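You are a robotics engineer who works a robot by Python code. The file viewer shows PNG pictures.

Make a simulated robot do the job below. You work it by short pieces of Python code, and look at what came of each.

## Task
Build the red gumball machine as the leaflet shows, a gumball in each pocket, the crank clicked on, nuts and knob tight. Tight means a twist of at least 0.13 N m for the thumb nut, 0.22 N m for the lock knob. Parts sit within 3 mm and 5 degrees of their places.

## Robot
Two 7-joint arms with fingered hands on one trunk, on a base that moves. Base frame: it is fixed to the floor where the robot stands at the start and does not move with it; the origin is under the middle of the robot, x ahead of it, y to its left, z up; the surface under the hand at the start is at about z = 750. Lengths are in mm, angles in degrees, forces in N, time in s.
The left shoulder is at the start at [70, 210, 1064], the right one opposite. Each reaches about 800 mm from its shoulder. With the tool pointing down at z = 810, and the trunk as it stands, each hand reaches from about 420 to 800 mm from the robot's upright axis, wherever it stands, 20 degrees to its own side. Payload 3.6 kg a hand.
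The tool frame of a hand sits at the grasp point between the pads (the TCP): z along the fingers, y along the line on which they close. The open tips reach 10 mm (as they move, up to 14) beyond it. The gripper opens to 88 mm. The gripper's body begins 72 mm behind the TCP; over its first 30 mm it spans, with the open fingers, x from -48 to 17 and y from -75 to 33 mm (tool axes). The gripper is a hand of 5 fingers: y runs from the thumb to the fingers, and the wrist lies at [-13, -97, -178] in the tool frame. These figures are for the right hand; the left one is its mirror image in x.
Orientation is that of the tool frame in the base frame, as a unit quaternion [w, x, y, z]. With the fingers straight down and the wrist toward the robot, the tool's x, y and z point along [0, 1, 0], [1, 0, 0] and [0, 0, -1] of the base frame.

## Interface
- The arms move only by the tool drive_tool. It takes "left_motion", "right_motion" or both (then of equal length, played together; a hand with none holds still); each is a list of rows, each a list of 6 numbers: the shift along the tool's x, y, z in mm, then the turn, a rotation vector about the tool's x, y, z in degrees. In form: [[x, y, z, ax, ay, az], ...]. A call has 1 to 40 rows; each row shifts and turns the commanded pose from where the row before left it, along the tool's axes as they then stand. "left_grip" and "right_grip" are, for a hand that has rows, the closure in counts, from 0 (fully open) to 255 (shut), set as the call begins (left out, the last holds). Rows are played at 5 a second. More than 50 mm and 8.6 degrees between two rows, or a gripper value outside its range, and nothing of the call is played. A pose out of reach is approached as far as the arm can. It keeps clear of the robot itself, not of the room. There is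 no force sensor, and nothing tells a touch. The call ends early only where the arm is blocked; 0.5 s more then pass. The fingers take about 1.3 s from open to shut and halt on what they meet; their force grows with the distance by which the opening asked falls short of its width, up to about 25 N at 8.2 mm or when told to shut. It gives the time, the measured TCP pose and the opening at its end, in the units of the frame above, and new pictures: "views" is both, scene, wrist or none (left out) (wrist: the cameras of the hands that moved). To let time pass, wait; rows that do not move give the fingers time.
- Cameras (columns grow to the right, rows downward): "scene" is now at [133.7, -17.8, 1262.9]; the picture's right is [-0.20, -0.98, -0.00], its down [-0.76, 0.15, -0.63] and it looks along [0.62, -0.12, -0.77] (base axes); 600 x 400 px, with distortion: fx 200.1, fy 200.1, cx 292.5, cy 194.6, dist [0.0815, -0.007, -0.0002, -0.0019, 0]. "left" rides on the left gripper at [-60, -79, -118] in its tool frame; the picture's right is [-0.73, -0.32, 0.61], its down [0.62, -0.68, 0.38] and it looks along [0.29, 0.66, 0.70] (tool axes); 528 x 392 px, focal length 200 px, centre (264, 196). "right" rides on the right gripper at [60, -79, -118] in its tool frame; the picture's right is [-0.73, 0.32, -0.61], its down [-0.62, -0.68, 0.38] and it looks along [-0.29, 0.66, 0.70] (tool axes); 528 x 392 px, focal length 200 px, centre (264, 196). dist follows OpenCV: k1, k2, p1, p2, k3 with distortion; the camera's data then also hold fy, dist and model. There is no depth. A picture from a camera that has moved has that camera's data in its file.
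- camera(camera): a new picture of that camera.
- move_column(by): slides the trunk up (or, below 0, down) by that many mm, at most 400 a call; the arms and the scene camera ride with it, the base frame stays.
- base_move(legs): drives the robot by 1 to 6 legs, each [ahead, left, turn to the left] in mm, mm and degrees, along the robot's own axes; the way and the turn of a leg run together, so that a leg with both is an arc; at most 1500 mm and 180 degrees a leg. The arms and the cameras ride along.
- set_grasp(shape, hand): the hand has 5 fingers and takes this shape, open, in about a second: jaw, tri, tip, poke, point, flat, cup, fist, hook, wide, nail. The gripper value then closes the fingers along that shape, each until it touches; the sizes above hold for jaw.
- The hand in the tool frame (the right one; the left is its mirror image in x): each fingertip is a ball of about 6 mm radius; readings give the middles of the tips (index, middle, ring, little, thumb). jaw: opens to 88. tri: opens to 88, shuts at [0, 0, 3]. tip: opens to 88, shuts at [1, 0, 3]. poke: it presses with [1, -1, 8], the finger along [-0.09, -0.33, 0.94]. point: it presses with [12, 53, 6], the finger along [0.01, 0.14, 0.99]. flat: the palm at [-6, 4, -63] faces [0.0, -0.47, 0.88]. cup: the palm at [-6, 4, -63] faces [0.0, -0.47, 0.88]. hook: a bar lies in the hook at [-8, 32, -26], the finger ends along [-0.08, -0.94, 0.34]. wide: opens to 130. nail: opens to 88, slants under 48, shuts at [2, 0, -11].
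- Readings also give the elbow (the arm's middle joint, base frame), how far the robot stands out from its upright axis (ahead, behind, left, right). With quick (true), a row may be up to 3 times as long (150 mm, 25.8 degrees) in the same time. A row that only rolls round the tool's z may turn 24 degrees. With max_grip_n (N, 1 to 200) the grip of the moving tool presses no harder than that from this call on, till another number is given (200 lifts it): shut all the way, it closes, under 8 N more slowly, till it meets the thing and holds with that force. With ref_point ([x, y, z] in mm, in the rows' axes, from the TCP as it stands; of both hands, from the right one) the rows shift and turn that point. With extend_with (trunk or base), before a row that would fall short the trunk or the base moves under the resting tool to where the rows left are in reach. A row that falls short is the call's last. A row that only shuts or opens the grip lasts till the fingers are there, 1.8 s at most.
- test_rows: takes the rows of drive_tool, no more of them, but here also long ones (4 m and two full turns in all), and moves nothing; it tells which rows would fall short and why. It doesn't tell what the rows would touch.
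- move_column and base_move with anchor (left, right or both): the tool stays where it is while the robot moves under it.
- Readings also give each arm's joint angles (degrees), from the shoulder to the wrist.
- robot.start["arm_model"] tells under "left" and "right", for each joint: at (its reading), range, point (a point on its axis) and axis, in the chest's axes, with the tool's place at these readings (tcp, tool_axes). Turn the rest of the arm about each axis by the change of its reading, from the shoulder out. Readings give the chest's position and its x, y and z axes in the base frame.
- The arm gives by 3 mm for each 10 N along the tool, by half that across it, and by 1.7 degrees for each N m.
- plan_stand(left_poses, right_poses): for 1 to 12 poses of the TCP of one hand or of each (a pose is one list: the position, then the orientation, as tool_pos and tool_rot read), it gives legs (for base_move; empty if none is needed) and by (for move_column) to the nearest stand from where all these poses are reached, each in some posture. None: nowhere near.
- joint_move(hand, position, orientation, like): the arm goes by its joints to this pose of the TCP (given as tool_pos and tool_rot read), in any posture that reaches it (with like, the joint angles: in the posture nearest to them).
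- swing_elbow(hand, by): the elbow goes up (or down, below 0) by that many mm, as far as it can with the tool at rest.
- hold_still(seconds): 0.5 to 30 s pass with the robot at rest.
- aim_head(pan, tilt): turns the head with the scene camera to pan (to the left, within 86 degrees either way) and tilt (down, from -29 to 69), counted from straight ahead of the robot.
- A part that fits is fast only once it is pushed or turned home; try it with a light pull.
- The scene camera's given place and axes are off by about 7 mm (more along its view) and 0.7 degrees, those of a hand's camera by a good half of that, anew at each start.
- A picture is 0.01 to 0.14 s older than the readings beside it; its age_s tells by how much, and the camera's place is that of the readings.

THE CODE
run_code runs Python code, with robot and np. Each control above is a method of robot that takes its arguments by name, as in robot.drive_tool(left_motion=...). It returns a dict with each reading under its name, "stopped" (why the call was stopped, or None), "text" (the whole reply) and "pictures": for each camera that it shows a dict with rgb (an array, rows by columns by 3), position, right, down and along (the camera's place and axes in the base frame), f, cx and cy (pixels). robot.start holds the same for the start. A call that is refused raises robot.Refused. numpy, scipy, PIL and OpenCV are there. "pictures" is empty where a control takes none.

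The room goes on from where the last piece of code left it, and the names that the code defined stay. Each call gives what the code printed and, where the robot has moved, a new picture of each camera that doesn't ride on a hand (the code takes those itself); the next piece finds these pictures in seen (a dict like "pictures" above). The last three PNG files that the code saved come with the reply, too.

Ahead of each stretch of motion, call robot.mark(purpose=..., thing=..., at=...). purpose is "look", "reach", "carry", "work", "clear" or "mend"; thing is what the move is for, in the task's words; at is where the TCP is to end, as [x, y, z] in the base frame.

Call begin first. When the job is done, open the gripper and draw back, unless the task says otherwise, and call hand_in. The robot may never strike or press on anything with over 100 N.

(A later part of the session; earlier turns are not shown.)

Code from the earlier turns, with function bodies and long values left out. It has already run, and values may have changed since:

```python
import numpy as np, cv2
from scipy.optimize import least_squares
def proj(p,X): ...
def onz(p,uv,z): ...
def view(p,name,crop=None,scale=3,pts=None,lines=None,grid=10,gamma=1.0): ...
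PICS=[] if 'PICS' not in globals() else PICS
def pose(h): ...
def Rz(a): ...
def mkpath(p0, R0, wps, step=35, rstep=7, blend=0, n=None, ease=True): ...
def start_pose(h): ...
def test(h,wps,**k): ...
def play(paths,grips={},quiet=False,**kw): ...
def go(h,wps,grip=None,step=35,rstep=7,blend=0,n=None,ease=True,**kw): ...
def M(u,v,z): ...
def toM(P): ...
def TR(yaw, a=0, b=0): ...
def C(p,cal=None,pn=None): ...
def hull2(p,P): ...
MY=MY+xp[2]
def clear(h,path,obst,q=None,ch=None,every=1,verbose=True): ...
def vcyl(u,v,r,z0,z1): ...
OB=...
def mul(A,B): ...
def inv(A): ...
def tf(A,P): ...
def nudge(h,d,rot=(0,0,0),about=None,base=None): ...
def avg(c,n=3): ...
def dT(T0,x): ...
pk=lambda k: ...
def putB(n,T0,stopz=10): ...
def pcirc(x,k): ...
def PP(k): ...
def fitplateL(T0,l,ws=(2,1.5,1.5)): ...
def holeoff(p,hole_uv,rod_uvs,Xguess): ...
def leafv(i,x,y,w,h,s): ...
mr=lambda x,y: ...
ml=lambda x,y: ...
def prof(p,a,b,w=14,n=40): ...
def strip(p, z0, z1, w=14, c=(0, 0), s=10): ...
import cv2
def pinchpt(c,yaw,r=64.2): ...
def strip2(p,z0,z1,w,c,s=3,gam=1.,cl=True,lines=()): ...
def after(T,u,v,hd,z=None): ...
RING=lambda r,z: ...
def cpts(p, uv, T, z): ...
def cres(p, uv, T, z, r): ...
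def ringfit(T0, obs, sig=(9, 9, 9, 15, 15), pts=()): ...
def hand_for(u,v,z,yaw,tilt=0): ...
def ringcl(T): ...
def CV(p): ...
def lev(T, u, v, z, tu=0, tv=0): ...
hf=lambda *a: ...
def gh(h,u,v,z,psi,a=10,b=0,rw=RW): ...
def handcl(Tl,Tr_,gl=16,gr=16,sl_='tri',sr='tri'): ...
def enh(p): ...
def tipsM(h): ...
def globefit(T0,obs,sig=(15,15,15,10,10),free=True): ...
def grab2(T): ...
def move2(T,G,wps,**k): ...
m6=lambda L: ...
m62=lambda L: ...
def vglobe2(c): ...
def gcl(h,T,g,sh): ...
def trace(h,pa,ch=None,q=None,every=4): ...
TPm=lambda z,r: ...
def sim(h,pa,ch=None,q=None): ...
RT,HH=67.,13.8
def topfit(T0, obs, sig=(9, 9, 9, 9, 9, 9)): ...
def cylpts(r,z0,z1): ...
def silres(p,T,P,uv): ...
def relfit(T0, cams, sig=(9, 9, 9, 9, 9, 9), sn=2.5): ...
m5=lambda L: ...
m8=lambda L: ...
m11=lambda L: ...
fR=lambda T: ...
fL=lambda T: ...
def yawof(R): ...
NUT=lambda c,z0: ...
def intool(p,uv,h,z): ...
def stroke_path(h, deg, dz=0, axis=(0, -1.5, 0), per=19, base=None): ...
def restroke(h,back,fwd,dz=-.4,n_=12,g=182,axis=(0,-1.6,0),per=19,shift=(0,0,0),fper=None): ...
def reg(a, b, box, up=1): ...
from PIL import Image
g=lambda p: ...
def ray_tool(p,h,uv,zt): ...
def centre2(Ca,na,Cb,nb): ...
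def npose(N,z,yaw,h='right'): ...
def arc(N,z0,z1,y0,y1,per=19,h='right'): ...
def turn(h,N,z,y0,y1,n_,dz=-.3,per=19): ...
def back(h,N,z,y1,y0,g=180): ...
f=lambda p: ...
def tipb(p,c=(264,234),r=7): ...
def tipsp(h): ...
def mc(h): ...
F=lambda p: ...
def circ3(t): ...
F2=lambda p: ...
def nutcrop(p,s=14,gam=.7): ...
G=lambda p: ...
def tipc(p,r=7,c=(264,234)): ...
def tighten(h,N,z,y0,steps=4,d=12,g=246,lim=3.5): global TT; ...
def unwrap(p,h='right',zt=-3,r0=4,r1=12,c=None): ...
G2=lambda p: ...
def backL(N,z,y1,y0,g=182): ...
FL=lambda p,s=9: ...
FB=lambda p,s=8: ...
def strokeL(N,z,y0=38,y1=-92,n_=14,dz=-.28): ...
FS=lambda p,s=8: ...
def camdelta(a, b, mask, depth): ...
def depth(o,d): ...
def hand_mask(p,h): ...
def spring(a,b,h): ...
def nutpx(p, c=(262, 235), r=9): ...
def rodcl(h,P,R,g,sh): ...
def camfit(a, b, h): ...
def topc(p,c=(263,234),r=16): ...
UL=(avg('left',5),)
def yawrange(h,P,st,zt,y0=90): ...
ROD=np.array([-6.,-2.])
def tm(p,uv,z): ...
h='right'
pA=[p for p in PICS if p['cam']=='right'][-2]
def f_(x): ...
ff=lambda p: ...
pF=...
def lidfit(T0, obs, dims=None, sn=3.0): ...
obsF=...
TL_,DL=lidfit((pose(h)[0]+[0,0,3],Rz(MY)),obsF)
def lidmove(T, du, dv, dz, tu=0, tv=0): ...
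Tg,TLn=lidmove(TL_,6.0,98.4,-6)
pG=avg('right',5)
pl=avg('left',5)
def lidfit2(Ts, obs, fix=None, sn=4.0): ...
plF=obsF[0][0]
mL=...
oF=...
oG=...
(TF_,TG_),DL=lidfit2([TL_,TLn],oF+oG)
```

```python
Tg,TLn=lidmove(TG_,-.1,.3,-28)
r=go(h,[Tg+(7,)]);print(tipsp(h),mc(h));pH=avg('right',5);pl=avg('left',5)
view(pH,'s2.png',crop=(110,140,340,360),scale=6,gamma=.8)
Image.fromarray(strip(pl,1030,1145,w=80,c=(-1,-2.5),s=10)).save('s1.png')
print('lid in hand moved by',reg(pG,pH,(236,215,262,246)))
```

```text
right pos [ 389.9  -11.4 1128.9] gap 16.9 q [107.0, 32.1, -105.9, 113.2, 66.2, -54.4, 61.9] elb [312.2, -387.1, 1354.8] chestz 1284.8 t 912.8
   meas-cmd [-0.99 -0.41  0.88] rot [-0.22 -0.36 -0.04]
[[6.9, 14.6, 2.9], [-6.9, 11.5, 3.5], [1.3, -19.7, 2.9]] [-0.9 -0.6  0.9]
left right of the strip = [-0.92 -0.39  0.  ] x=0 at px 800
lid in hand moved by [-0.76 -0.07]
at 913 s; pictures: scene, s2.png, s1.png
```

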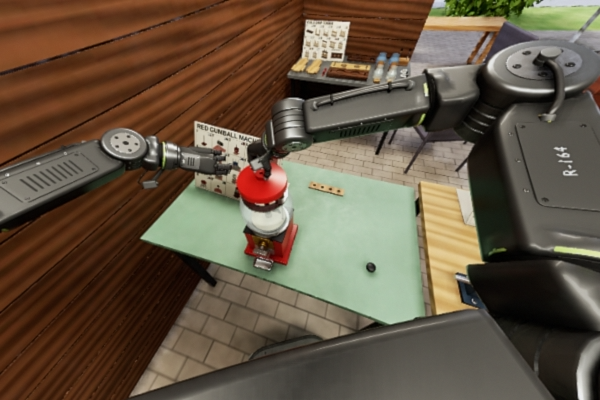

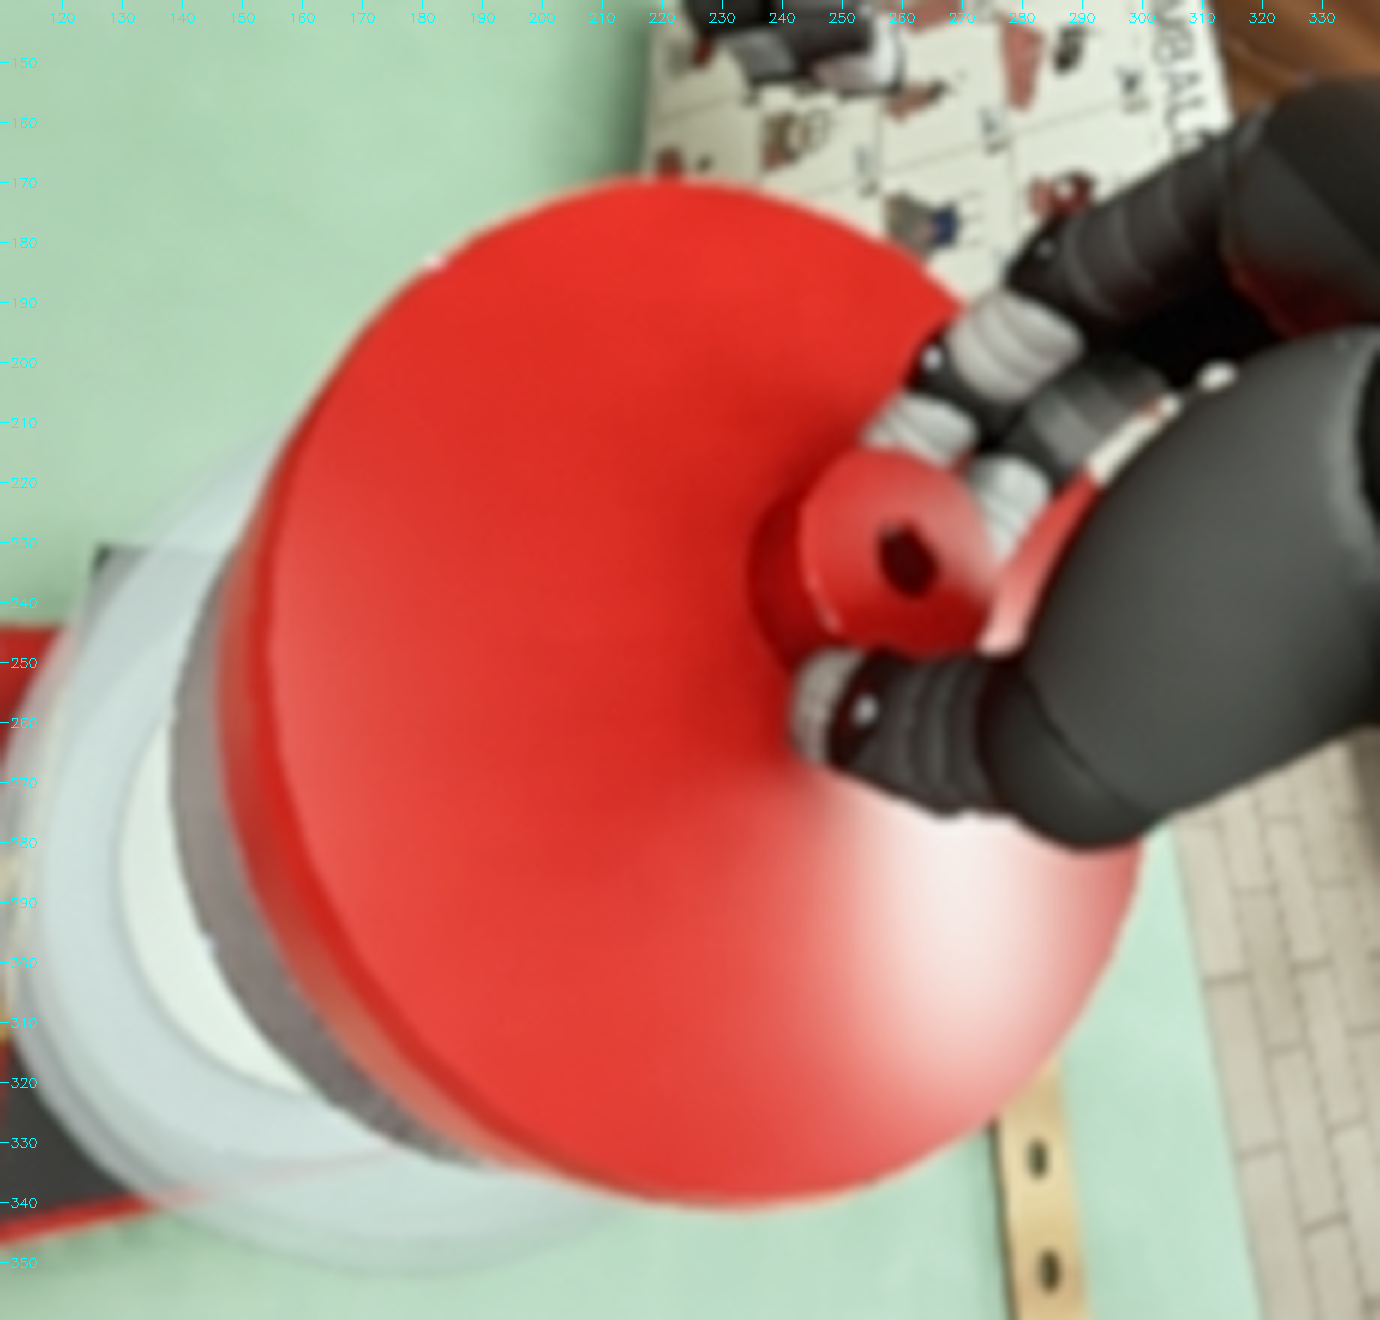

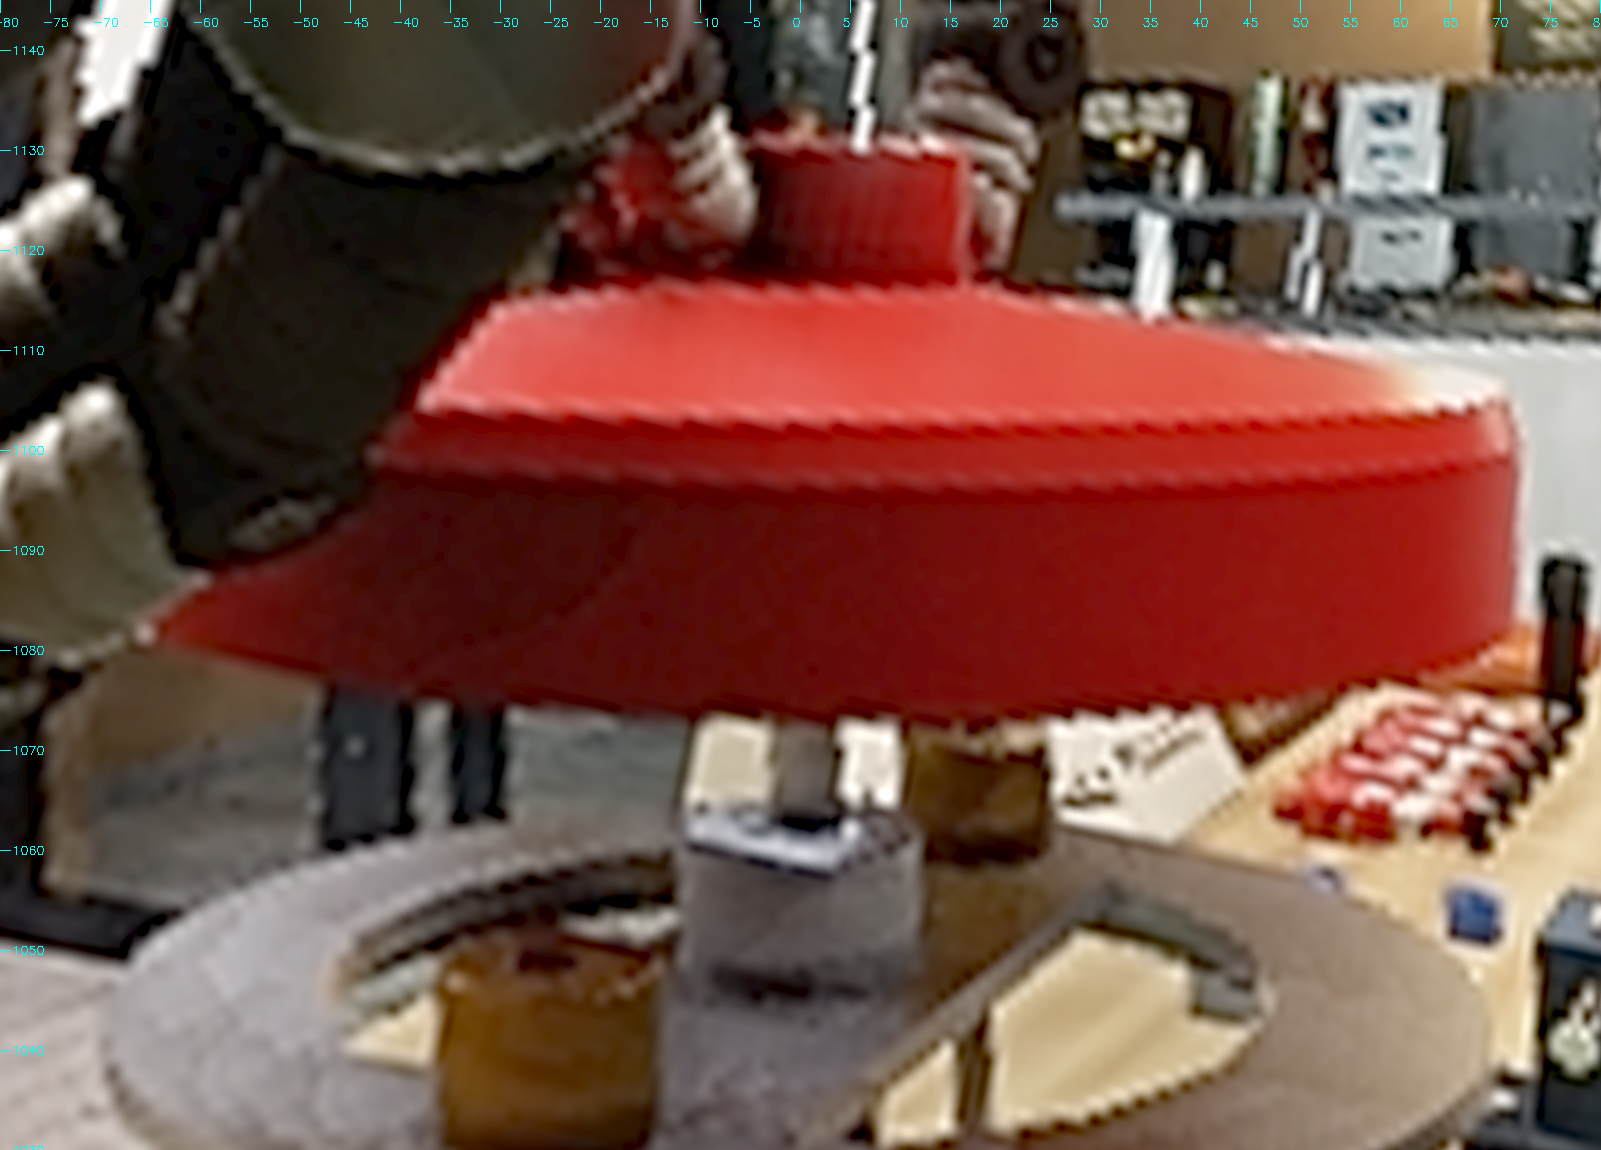

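```python
r=play({h:[nudge(h,(.6,.25,-k)) for k in (2,5,8,11,14,17,20)]});print(tipsp(h),mc(h));pI=avg('right',5);pl=avg('left',5)
view(pI,'s2.png',crop=(130,160,320,350),scale=6,gamma=.8)
Image.fromarray(strip(pl,1030,1130,w=80,c=(-1,-2.5),s=10)).save('s1.png')
print('lid in hand moved by',reg(pH,pI,(236,215,262,246)))
```

```text
right pos [ 390.8  -11.  1107.7] gap 17.2 q [104.4, 31.9, -106.8, 113.1, 62.6, -53.6, 63.3] elb [310.3, -385.3, 1346.7] chestz 1284.8 t 914.8
   meas-cmd [-0.73 -0.14 -0.32] rot [-0.22 -0.36 -0.04]
[[6.9, 14.6, 2.9], [-7.5, 11.9, 2.4], [-1.4, -20.3, 2.8]] [-0.7 -0.3 -0.3]
left right of the strip = [-0.92 -0.39  0.  ] x=0 at px 800
lid in hand moved by [0.14 0.08]
at 915 s; pictures: scene, s2.png, s1.png
```

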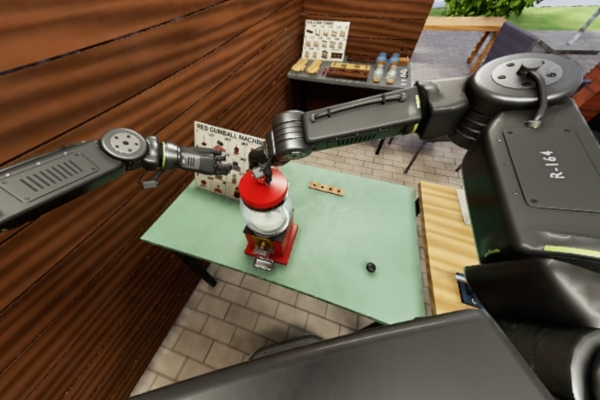

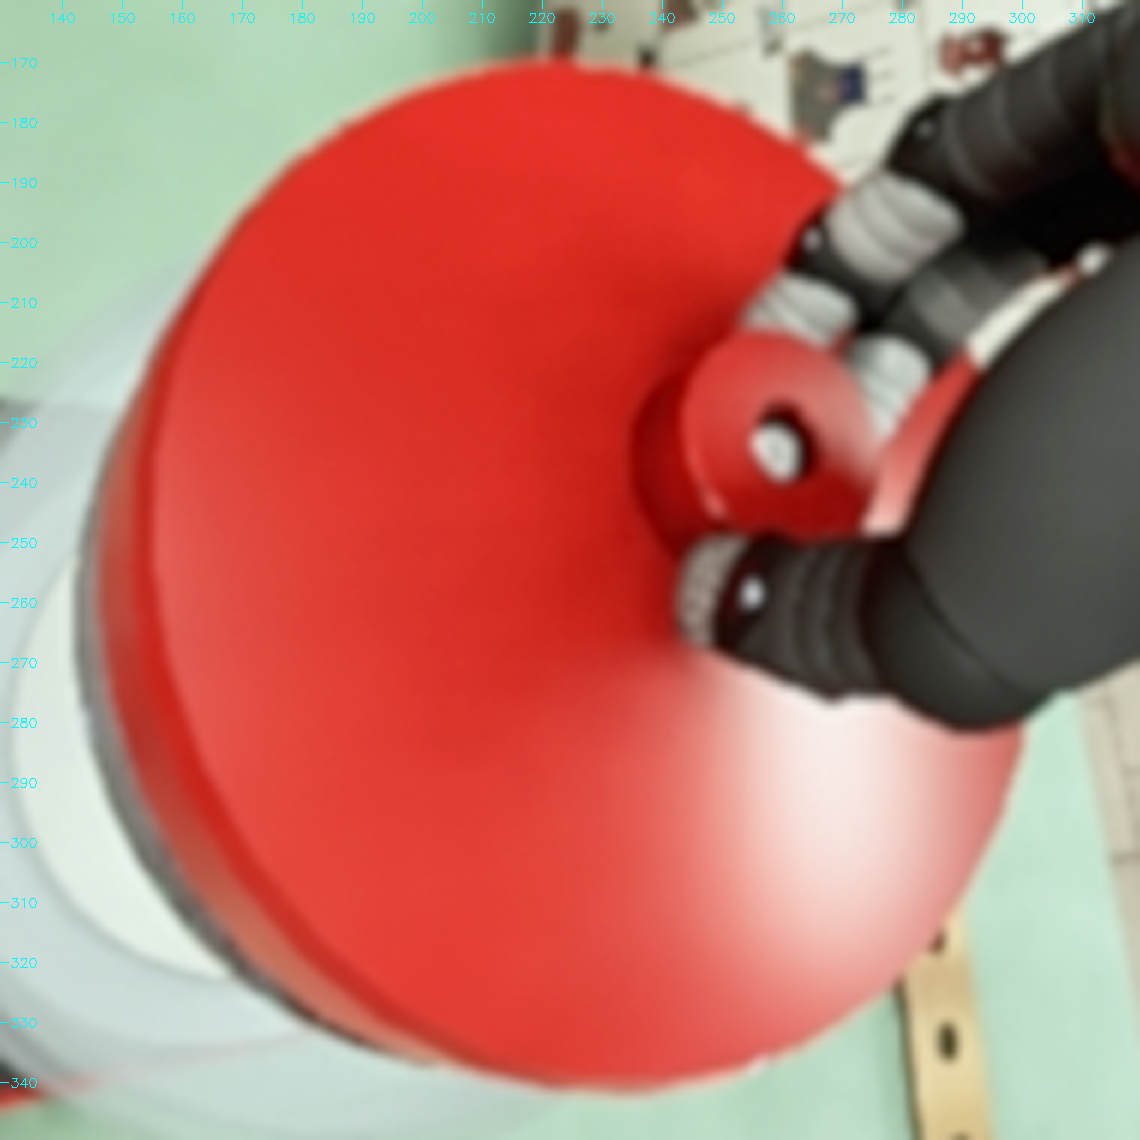

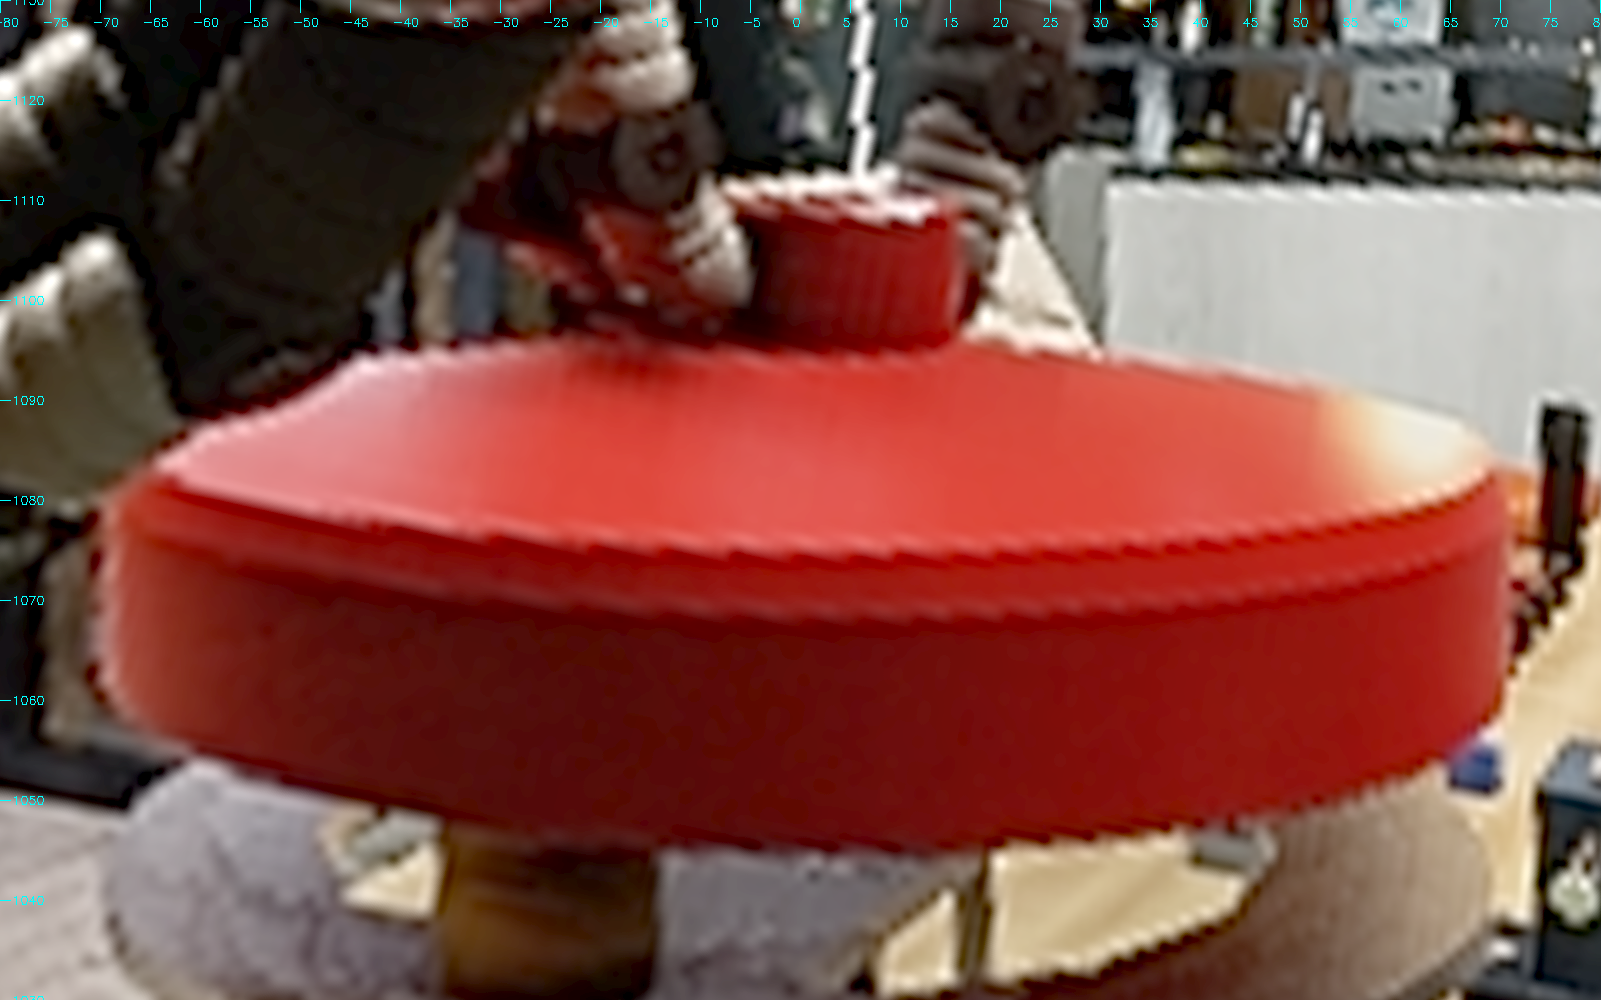

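```python
r=play({h:[nudge(h,(.3,.1,-k)) for k in (4,8,12,15,17.5)]});print(tipsp(h),mc(h));pJ=avg('right',5);pl=avg('left',5)
view(pJ,'s2.png',crop=(130,160,320,350),scale=5,gamma=.8)
Image.fromarray(strip(pl,1005,1120,w=80,c=(-1,-2.5),s=10)).save('s1.png')
print('lid in hand moved by',reg(pI,pJ,(236,215,252,246)))
```

```text
right pos [ 390.2  -12.3 1090. ] gap 16.6 q [103.4, 31.5, -108.3, 113.1, 60.1, -52.5, 65.0] elb [317.5, -381.0, 1337.2] chestz 1281.9 t 916.2
   meas-cmd [-1.64 -1.48 -0.52] rot [-0.26 -0.46 -0.29]
[[6.9, 14.6, 2.9], [-6.6, 11.6, 4.0], [0.5, -20.1, 2.8]] [-1.3 -1.8 -0.5]
left right of the strip = [-0.92 -0.39  0.  ] x=0 at px 800
lid in hand moved by [-0.23 -0.64]
at 916 s; pictures: scene, s2.png, s1.png
```

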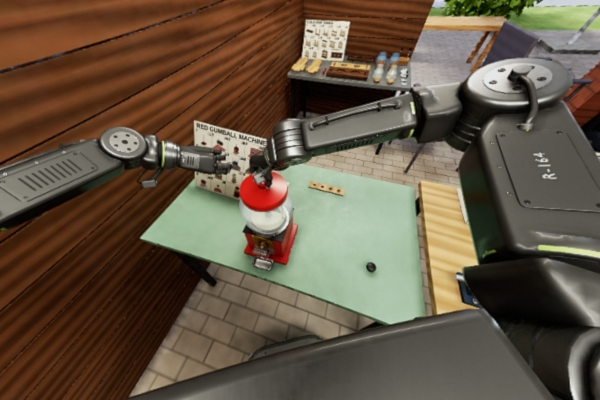

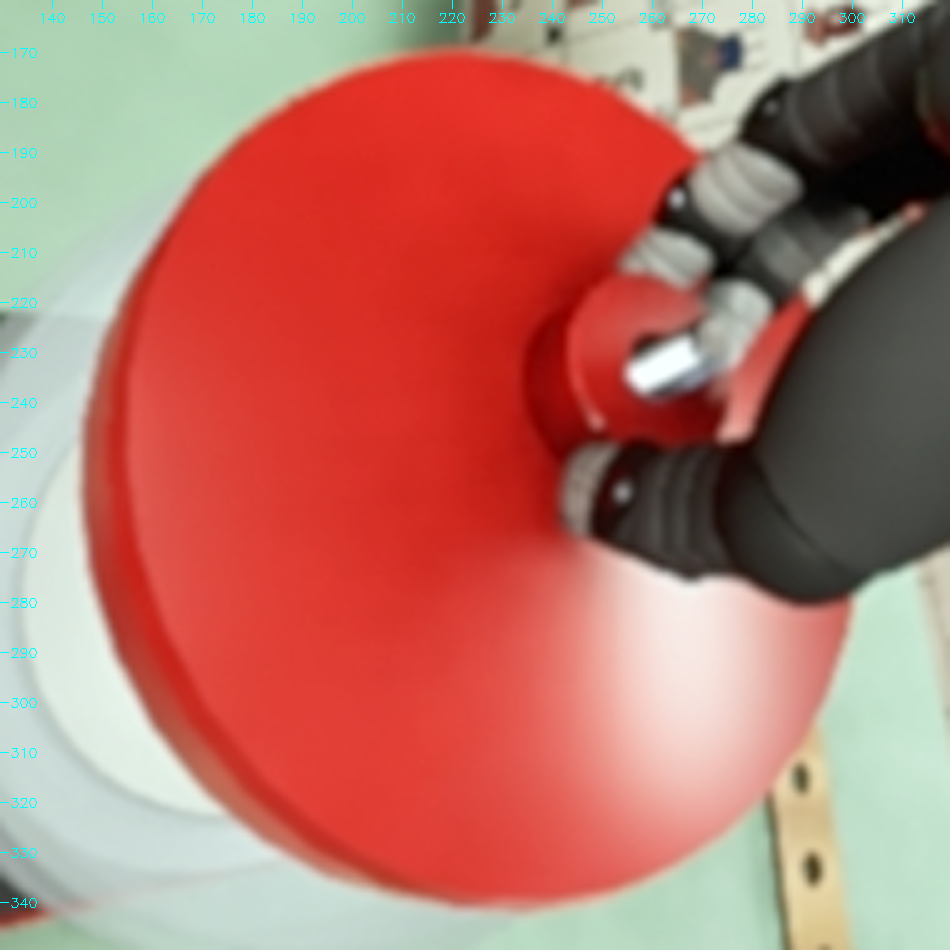

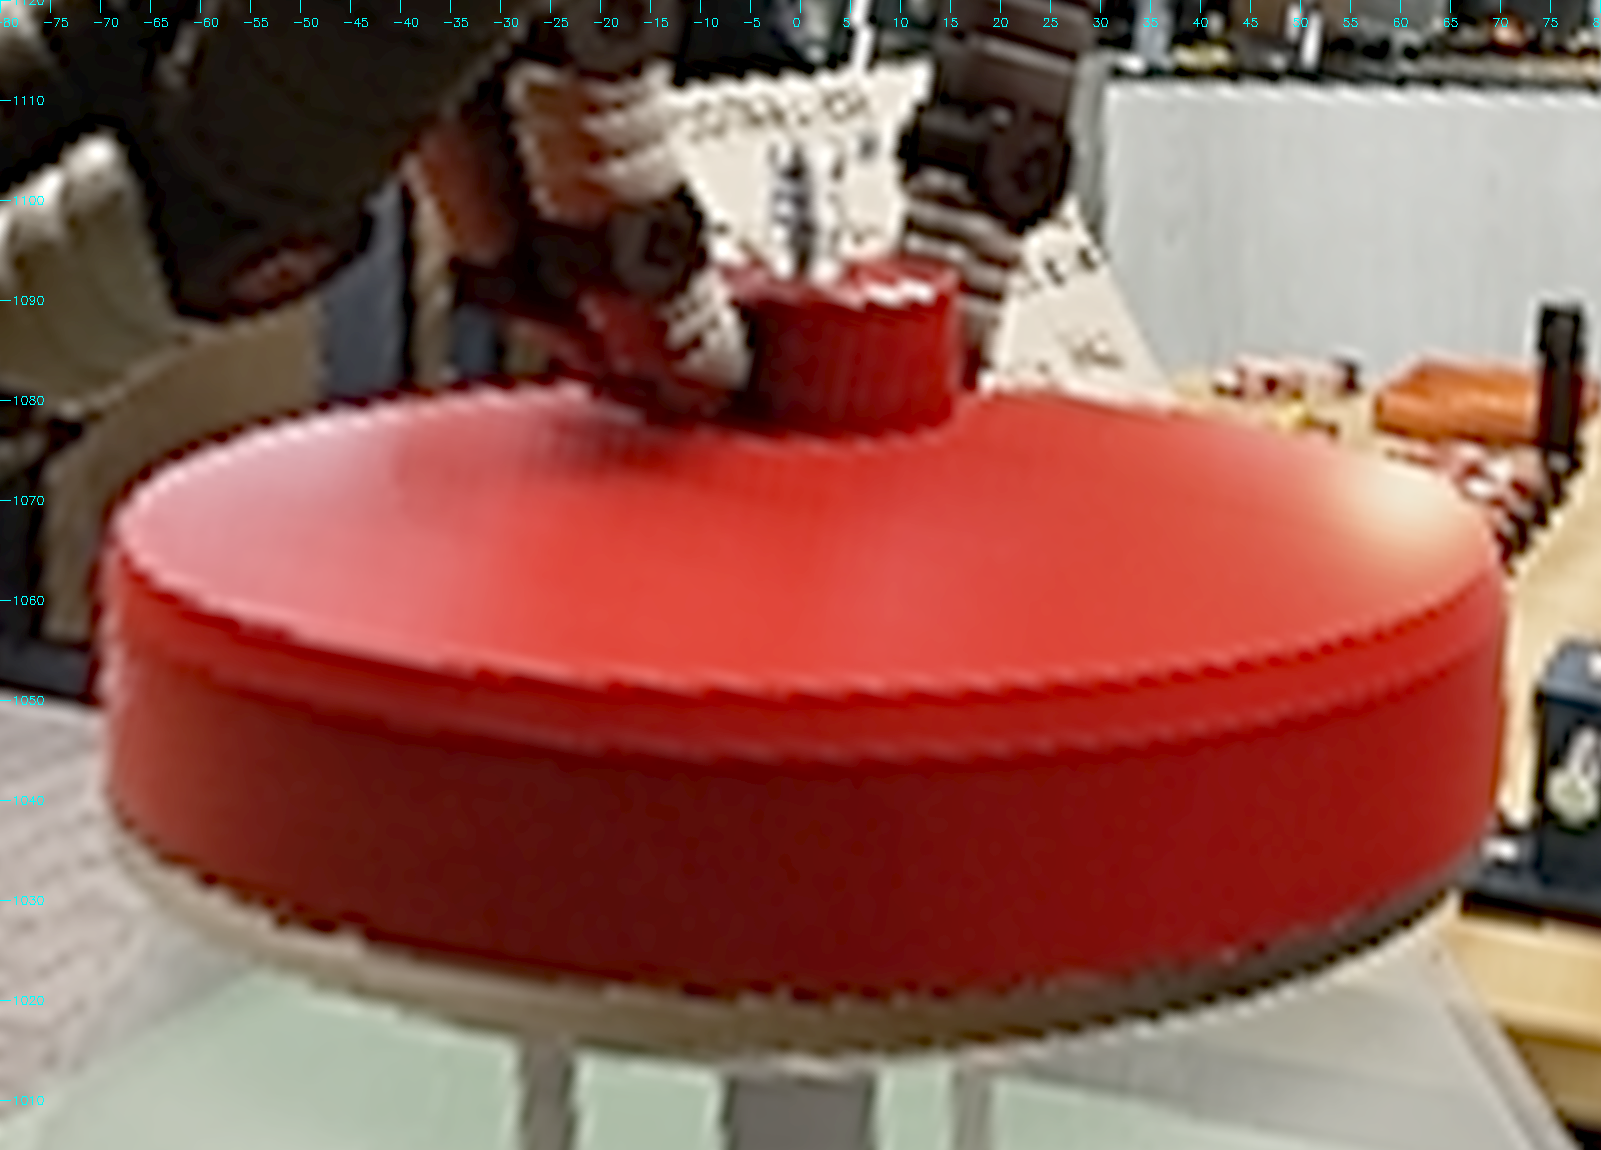

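```python
for zz in (762,768): print(toM(onz(CV(pA),(133.5,343.5),zz)),toM(onz(CV(UL[0]),(385.3,123.3),zz)))
OB['lid2']=vcyl(-1,-2,68,1045,1080);OB['hub2']=vcyl(-1,-2,15,1080,1093);OB['rod']=vcyl(-1,-2,4,750,1106);OB['globe']=vcyl(-1,-2,84,900,1030)
b_=start_pose(h);yk=55
w=[(b_[0]+[0,0,34],b_[1],12),(M(22,-135,1112),TR(56)),(M(28,-290,920),TR(yk)),(M(1,-380,802),TR(yk))]
pk=[b_]*2+mkpath(*b_,w,step=40,blend=18);s=sim(h,pk);print(len(pk),s[:3],s[3][-1].round());clear(h,pk[5:],{k:OB[k] for k in('tab2','globe','stub','lid2','rod','block')})
clear(h,[(M(1,-380,762),TR(yk))],{k:OB[k] for k in('tab2','stub','block')},q=s[3][-1])
print(test(h,w+[(M(1,-380,762),TR(yk))])[:100])
```

```text
[ -14.23 -379.05  762.  ] [ -12.51 -385.41  762.  ]
[ -14.61 -377.91  768.  ] [ -13.78 -380.38  768.  ]
20 (14, np.float64(0.2), 17) [  44.   79. -103.  105.  -18.   -9.   86.]
right rows 15 ikerr 0.2 {'tab2': (125, 14, 'hand4'), 'globe': (62, 4, 'hand0'), 'stub': (109, 14, 'fore'), 'lid2': (27, 2, 'hand0'), 'rod': (21, 0, 'hand0'), 'block': (139, 14, 'fore')} q [  44   79 -103  105  -18   -9   86]
right rows 1 ikerr 0.2 {'tab2': (110, 0, 'hand10'), 'stub': (83, 0, 'fore'), 'block': (118, 0, 'fore')} q [ 30  74 -91  97 -32  -8  97]
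every row is in reach
right fingertips at the last pose, as now bent (base frame): [[324.0, -369.0,
at 916 s; pictures: scene
```

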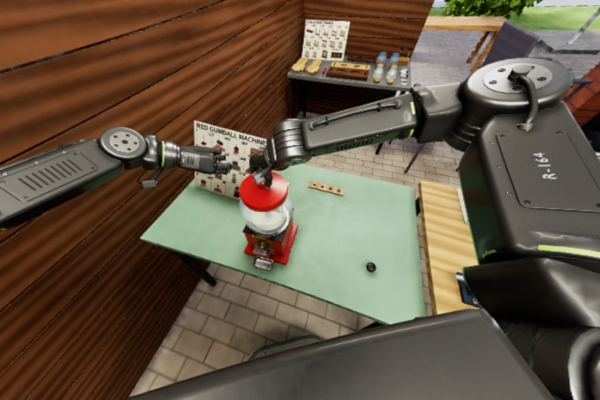

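```python
yk=30
w=[(b_[0]+[0,0,34],b_[1],12),(M(22,-135,1112),TR(52)),(M(22,-290,920),TR(40)),(M(-14,-379,802),TR(yk))]
pk=[b_]*2+mkpath(*b_,w,step=40,blend=18);s=sim(h,pk);print(len(pk),s[:3],s[3][-1].round(),s[3][:,5].max());clear(h,pk[5:],{k:OB[k] for k in('tab2','globe','stub','lid2','rod','block')})
clear(h,[(M(-14,-379,762),TR(yk))],{k:OB[k] for k in('tab2','stub','block')},q=s[3][-1])
t=test(h,w+[(M(-14,-379,762),TR(yk))]);print(t[:60])
if t.startswith('every') and s[3][:,5].max()<-18:
    robot.mark(purpose='clear',thing='lid',at=w[0][0].tolist())
    r=play({h:pk[:2]},{h:112},quiet=True)
    robot.mark(purpose='reach',thing='lock knob',at=M(-14,-379,762).tolist())
    r=play({h:pk[2:]});print(toM(pose(h)[0]),mc(h),tipsp(h));pK=avg('right',5);pl=avg('left',4)
    view(pK,'s1.png',crop=(195,190,305,295),scale=10,gamma=.55);Image.fromarray(strip(pl,1005,1120,w=80,c=(-1,-2.5),s=8)).save('s2.png')
```

```text
20 (11, np.float64(0.2), 11) [  59.   77. -125.  114.  -21.  -36.  112.] -35.56416381398854
right rows 15 ikerr 0.1 {'tab2': (138, 14, 'hand4'), 'globe': (63, 4, 'hand0'), 'stub': (133, 14, 'hand10'), 'lid2': (27, 2, 'hand0'), 'rod': (21, 0, 'hand0'), 'block': (163, 14, 'fore')} q [  59   77 -125  114  -21  -36  112]
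right rows 1 ikerr 0.0 {'tab2': (121, 0, 'hand10'), 'stub': (119, 0, 'fore'), 'block': (145, 0, 'fore')} q [  53   70 -124  106  -28  -36  121]
every row is in reach
right fingertips at the last pose, as 
right pos [ 306.  -379.1  802.9] gap 52.0 q [52.6, 76.8, -118.1, 113.3, -21.3, -35.7, 110.3] elb [162.8, -587.5, 1217.7] chestz 1287.3 t 922.7
   meas-cmd [0.58 0.28 0.9 ] rot [0.16 0.03 0.03]
[ -13.48 -378.62  802.9 ] [0.5 0.4 0.9] [[7.3, 29.9, 3.9], [-7.6, 31.0, 2.7], [-0.4, -32.0, 3.1]]
left right of the strip = [-0.92 -0.39  0.  ] x=0 at px 640
at 923 s; pictures: scene, s1.png, s2.png
```

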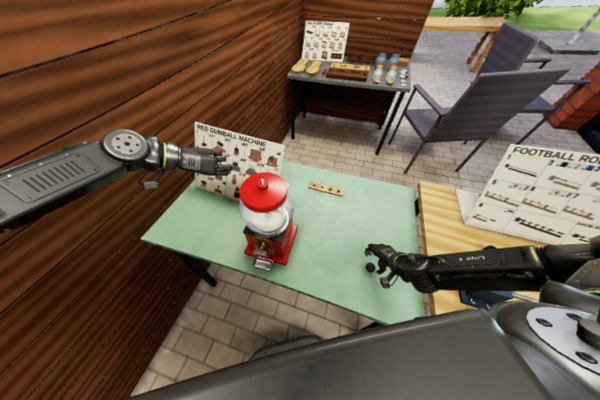

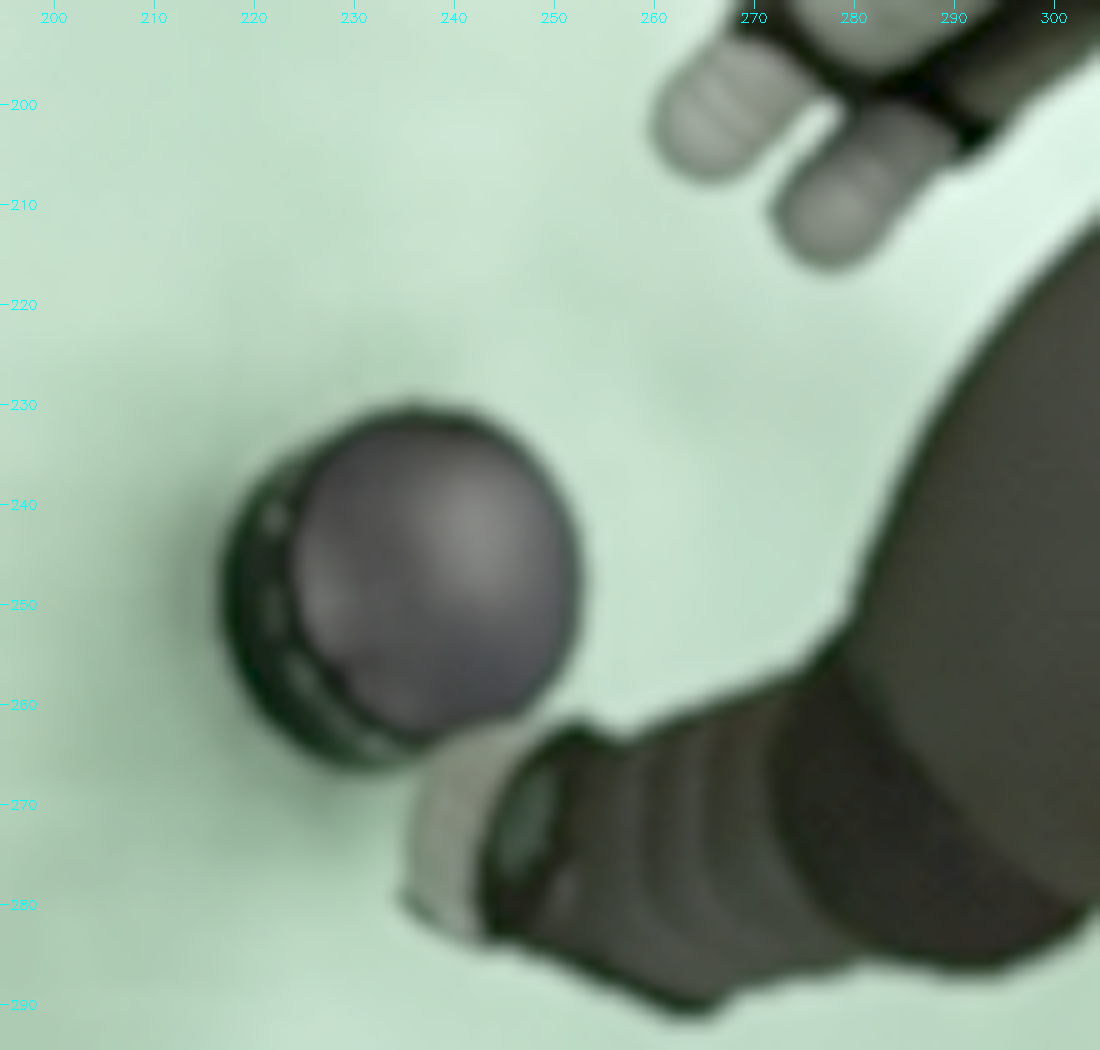

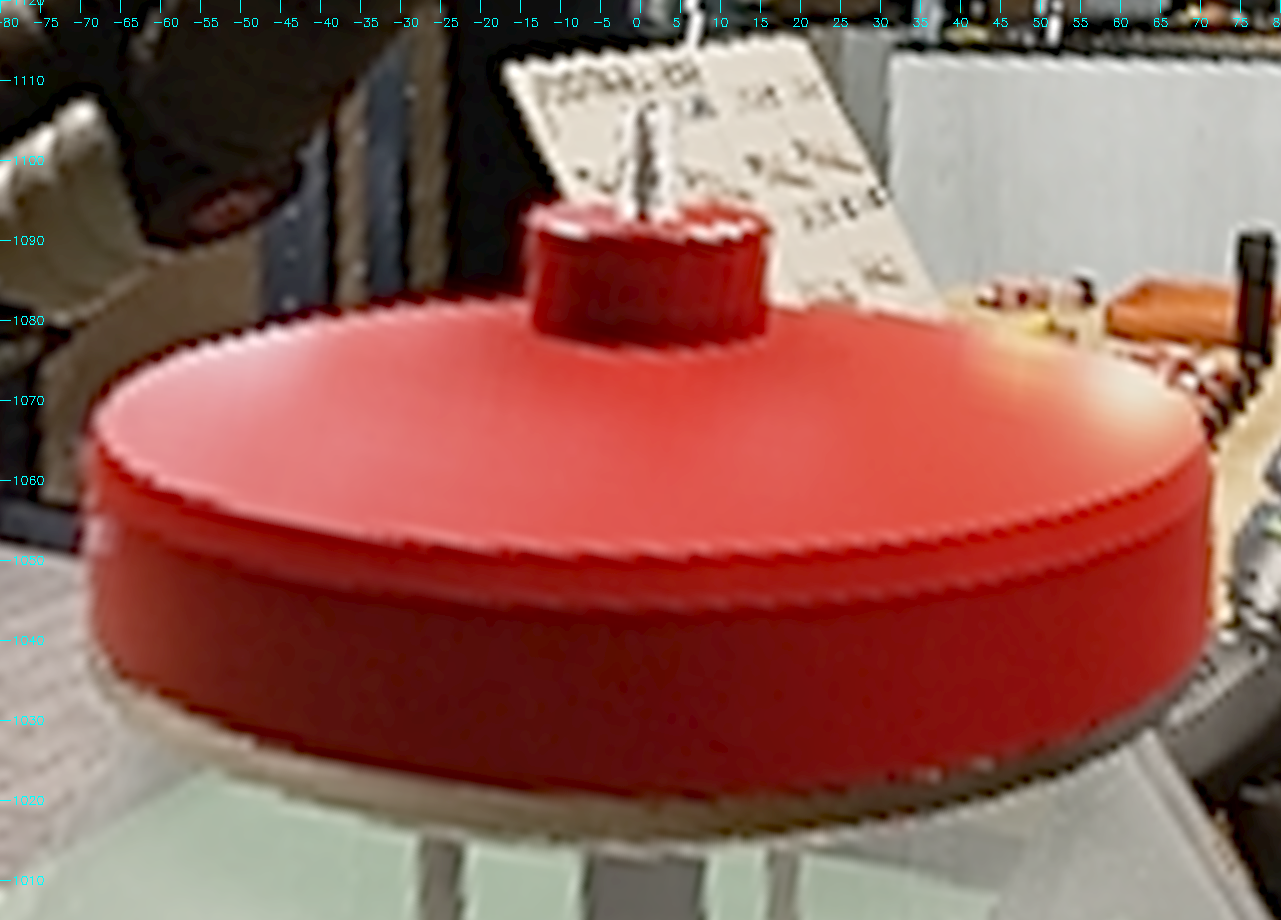

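```python
kt=[(223.8,246),(226,237),(236,230),(247,233.5),(252.8,247),(249,259),(229,258.5),(235,263.5)];kb=[(216.4,248),(219,239.5),(218.5,258),(224,264.5),(231,266.7)]
ktL=[(377.3,125.5),(380,120),(387,117.3),(392,119),(392.3,123),(388,127),(381,128.7)];kbL=[(379.5,131),(384,133),(390,131),(394,125.5)]
pU=UL[0]
def f_(x):
    T=(M(x[0],x[1],0),Rz(MY));T2=(M(x[0]+x[6],x[1]+x[7],0),Rz(MY))
    return np.r_[cres(pK,kt,T,x[2],x[3]),cres(pK,kb,T,x[4],x[5]),cres(pU,ktL,T2,x[2],x[3]),cres(pU,kbL,T2,x[4],x[5]),x[6:]/2.,(x[5]-x[3]-.7)/.7]
o=least_squares(f_,[-14,-379,768,15,755,16,0,0],jac=lambda x:np.array([(f_(x+d)-f_(x-d))/.2 for d in np.eye(8)*.1]).T);print(o.x.round(1),o.fun.round(1));KN=o.x
print(toM(onz(C(pA),(133.5,343.5),KN[2])))
ims=[]
for p_,c in ((pl,(318,57)),(PICS[287],(322,56)),(pU,(385,125))):
    ims.append(cv2.resize((255*(p_['rgb'][c[1]-15:c[1]+15,c[0]-15:c[0]+15]/255.)**.6).astype(np.uint8),None,fx=20,fy=20,interpolation=cv2.INTER_CUBIC))
ims[0]=cv2.normalize(ims[0],None,0,255,cv2.NORM_MINMAX);ims[1]=cv2.normalize(ims[1],None,0,255,cv2.NORM_MINMAX)
Image.fromarray(np.hstack(ims)).save('s1.png')
```

```text
[ -14.9 -379.6  768.2   14.6  754.8   15.2    1.5   -1. ] [ 0.1 -0.1 -0.1  0.3 -0.3 -0.5 -0.1  0.6 -0.1 -0.1 -0.1  0.1 -0.1  0.4  0.5  0.3  0.1 -0.1 -0.4  0.  -0.1  0.3  0.1 -0.1  0.8 -0.5 -0.2]
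[ -14.62 -377.86  768.24]
at 923 s; pictures: s1.png
```

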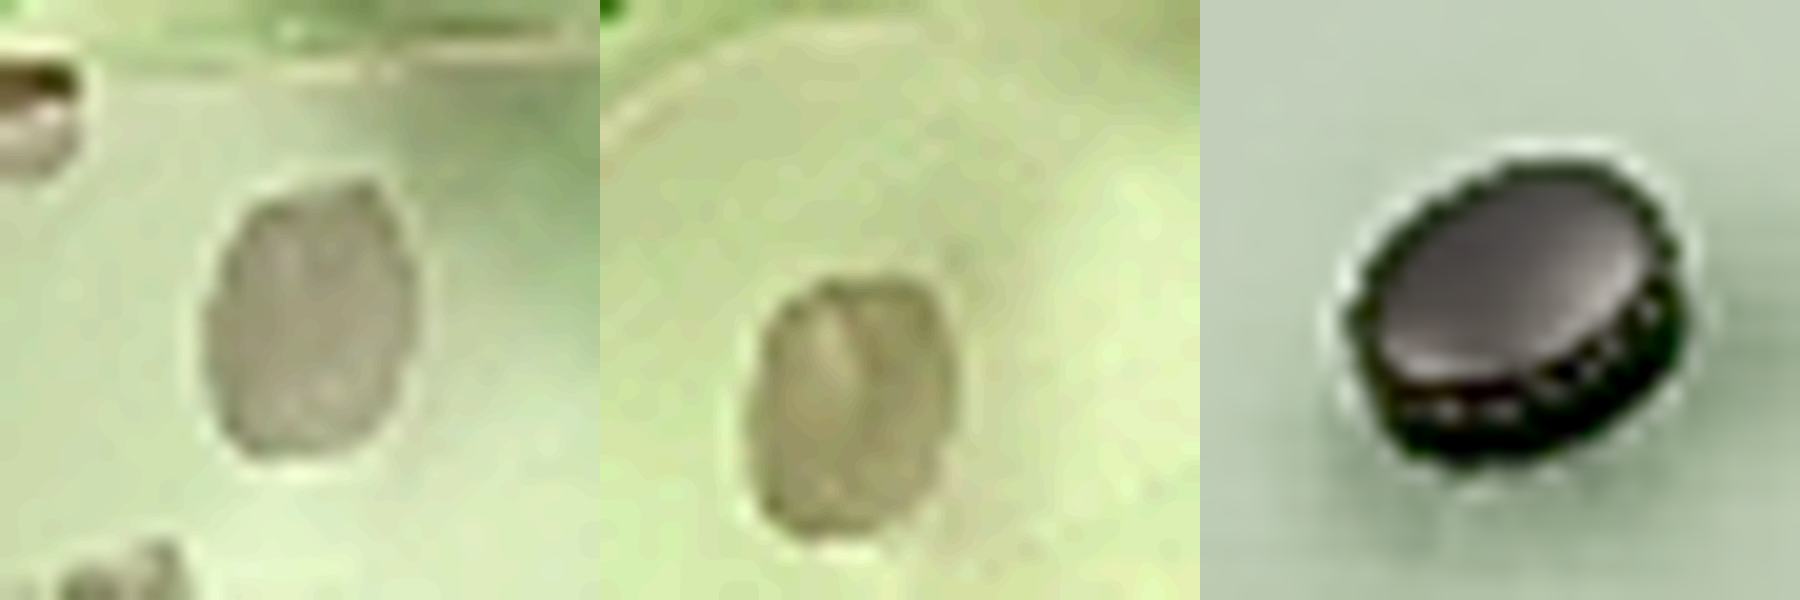

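```python
ni=intool(pK,(238.3,247.2),'right',35.5);print(ni);b_=start_pose(h);P1=b_[0]+b_[1]@np.array([ni[0]-.6,ni[1]+.6,0])
r=go(h,[(P1+[0,0,-22],b_[1],12),(P1+[0,0,-39.5],b_[1],7)],grip=122);pK2=avg('right',4);print(toM(pose(h)[0]),mc(h),tipsp(h))
view(pK2,'s1.png',crop=(215,185,315,285),scale=10,gamma=.55)
```

```text
[-0.93 -2.79 35.5 ]
right pos [ 301.8 -381.5  762.1] gap 46.1 q [50.2, 71.0, -120.8, 105.9, -28.8, -36.2, 120.2] elb [177.8, -571.2, 1191.6] chestz 1282.9 t 924.3
   meas-cmd [-2.06  0.05 -0.4 ] rot [0.16 0.03 0.03]
[ -17.16 -381.06  762.52] [-2.   0.4  0. ] [[6.1, 29.0, 3.3], [-6.7, 28.8, 3.3], [0.0, -30.4, 2.7]]
at 924 s; pictures: scene, s1.png
```

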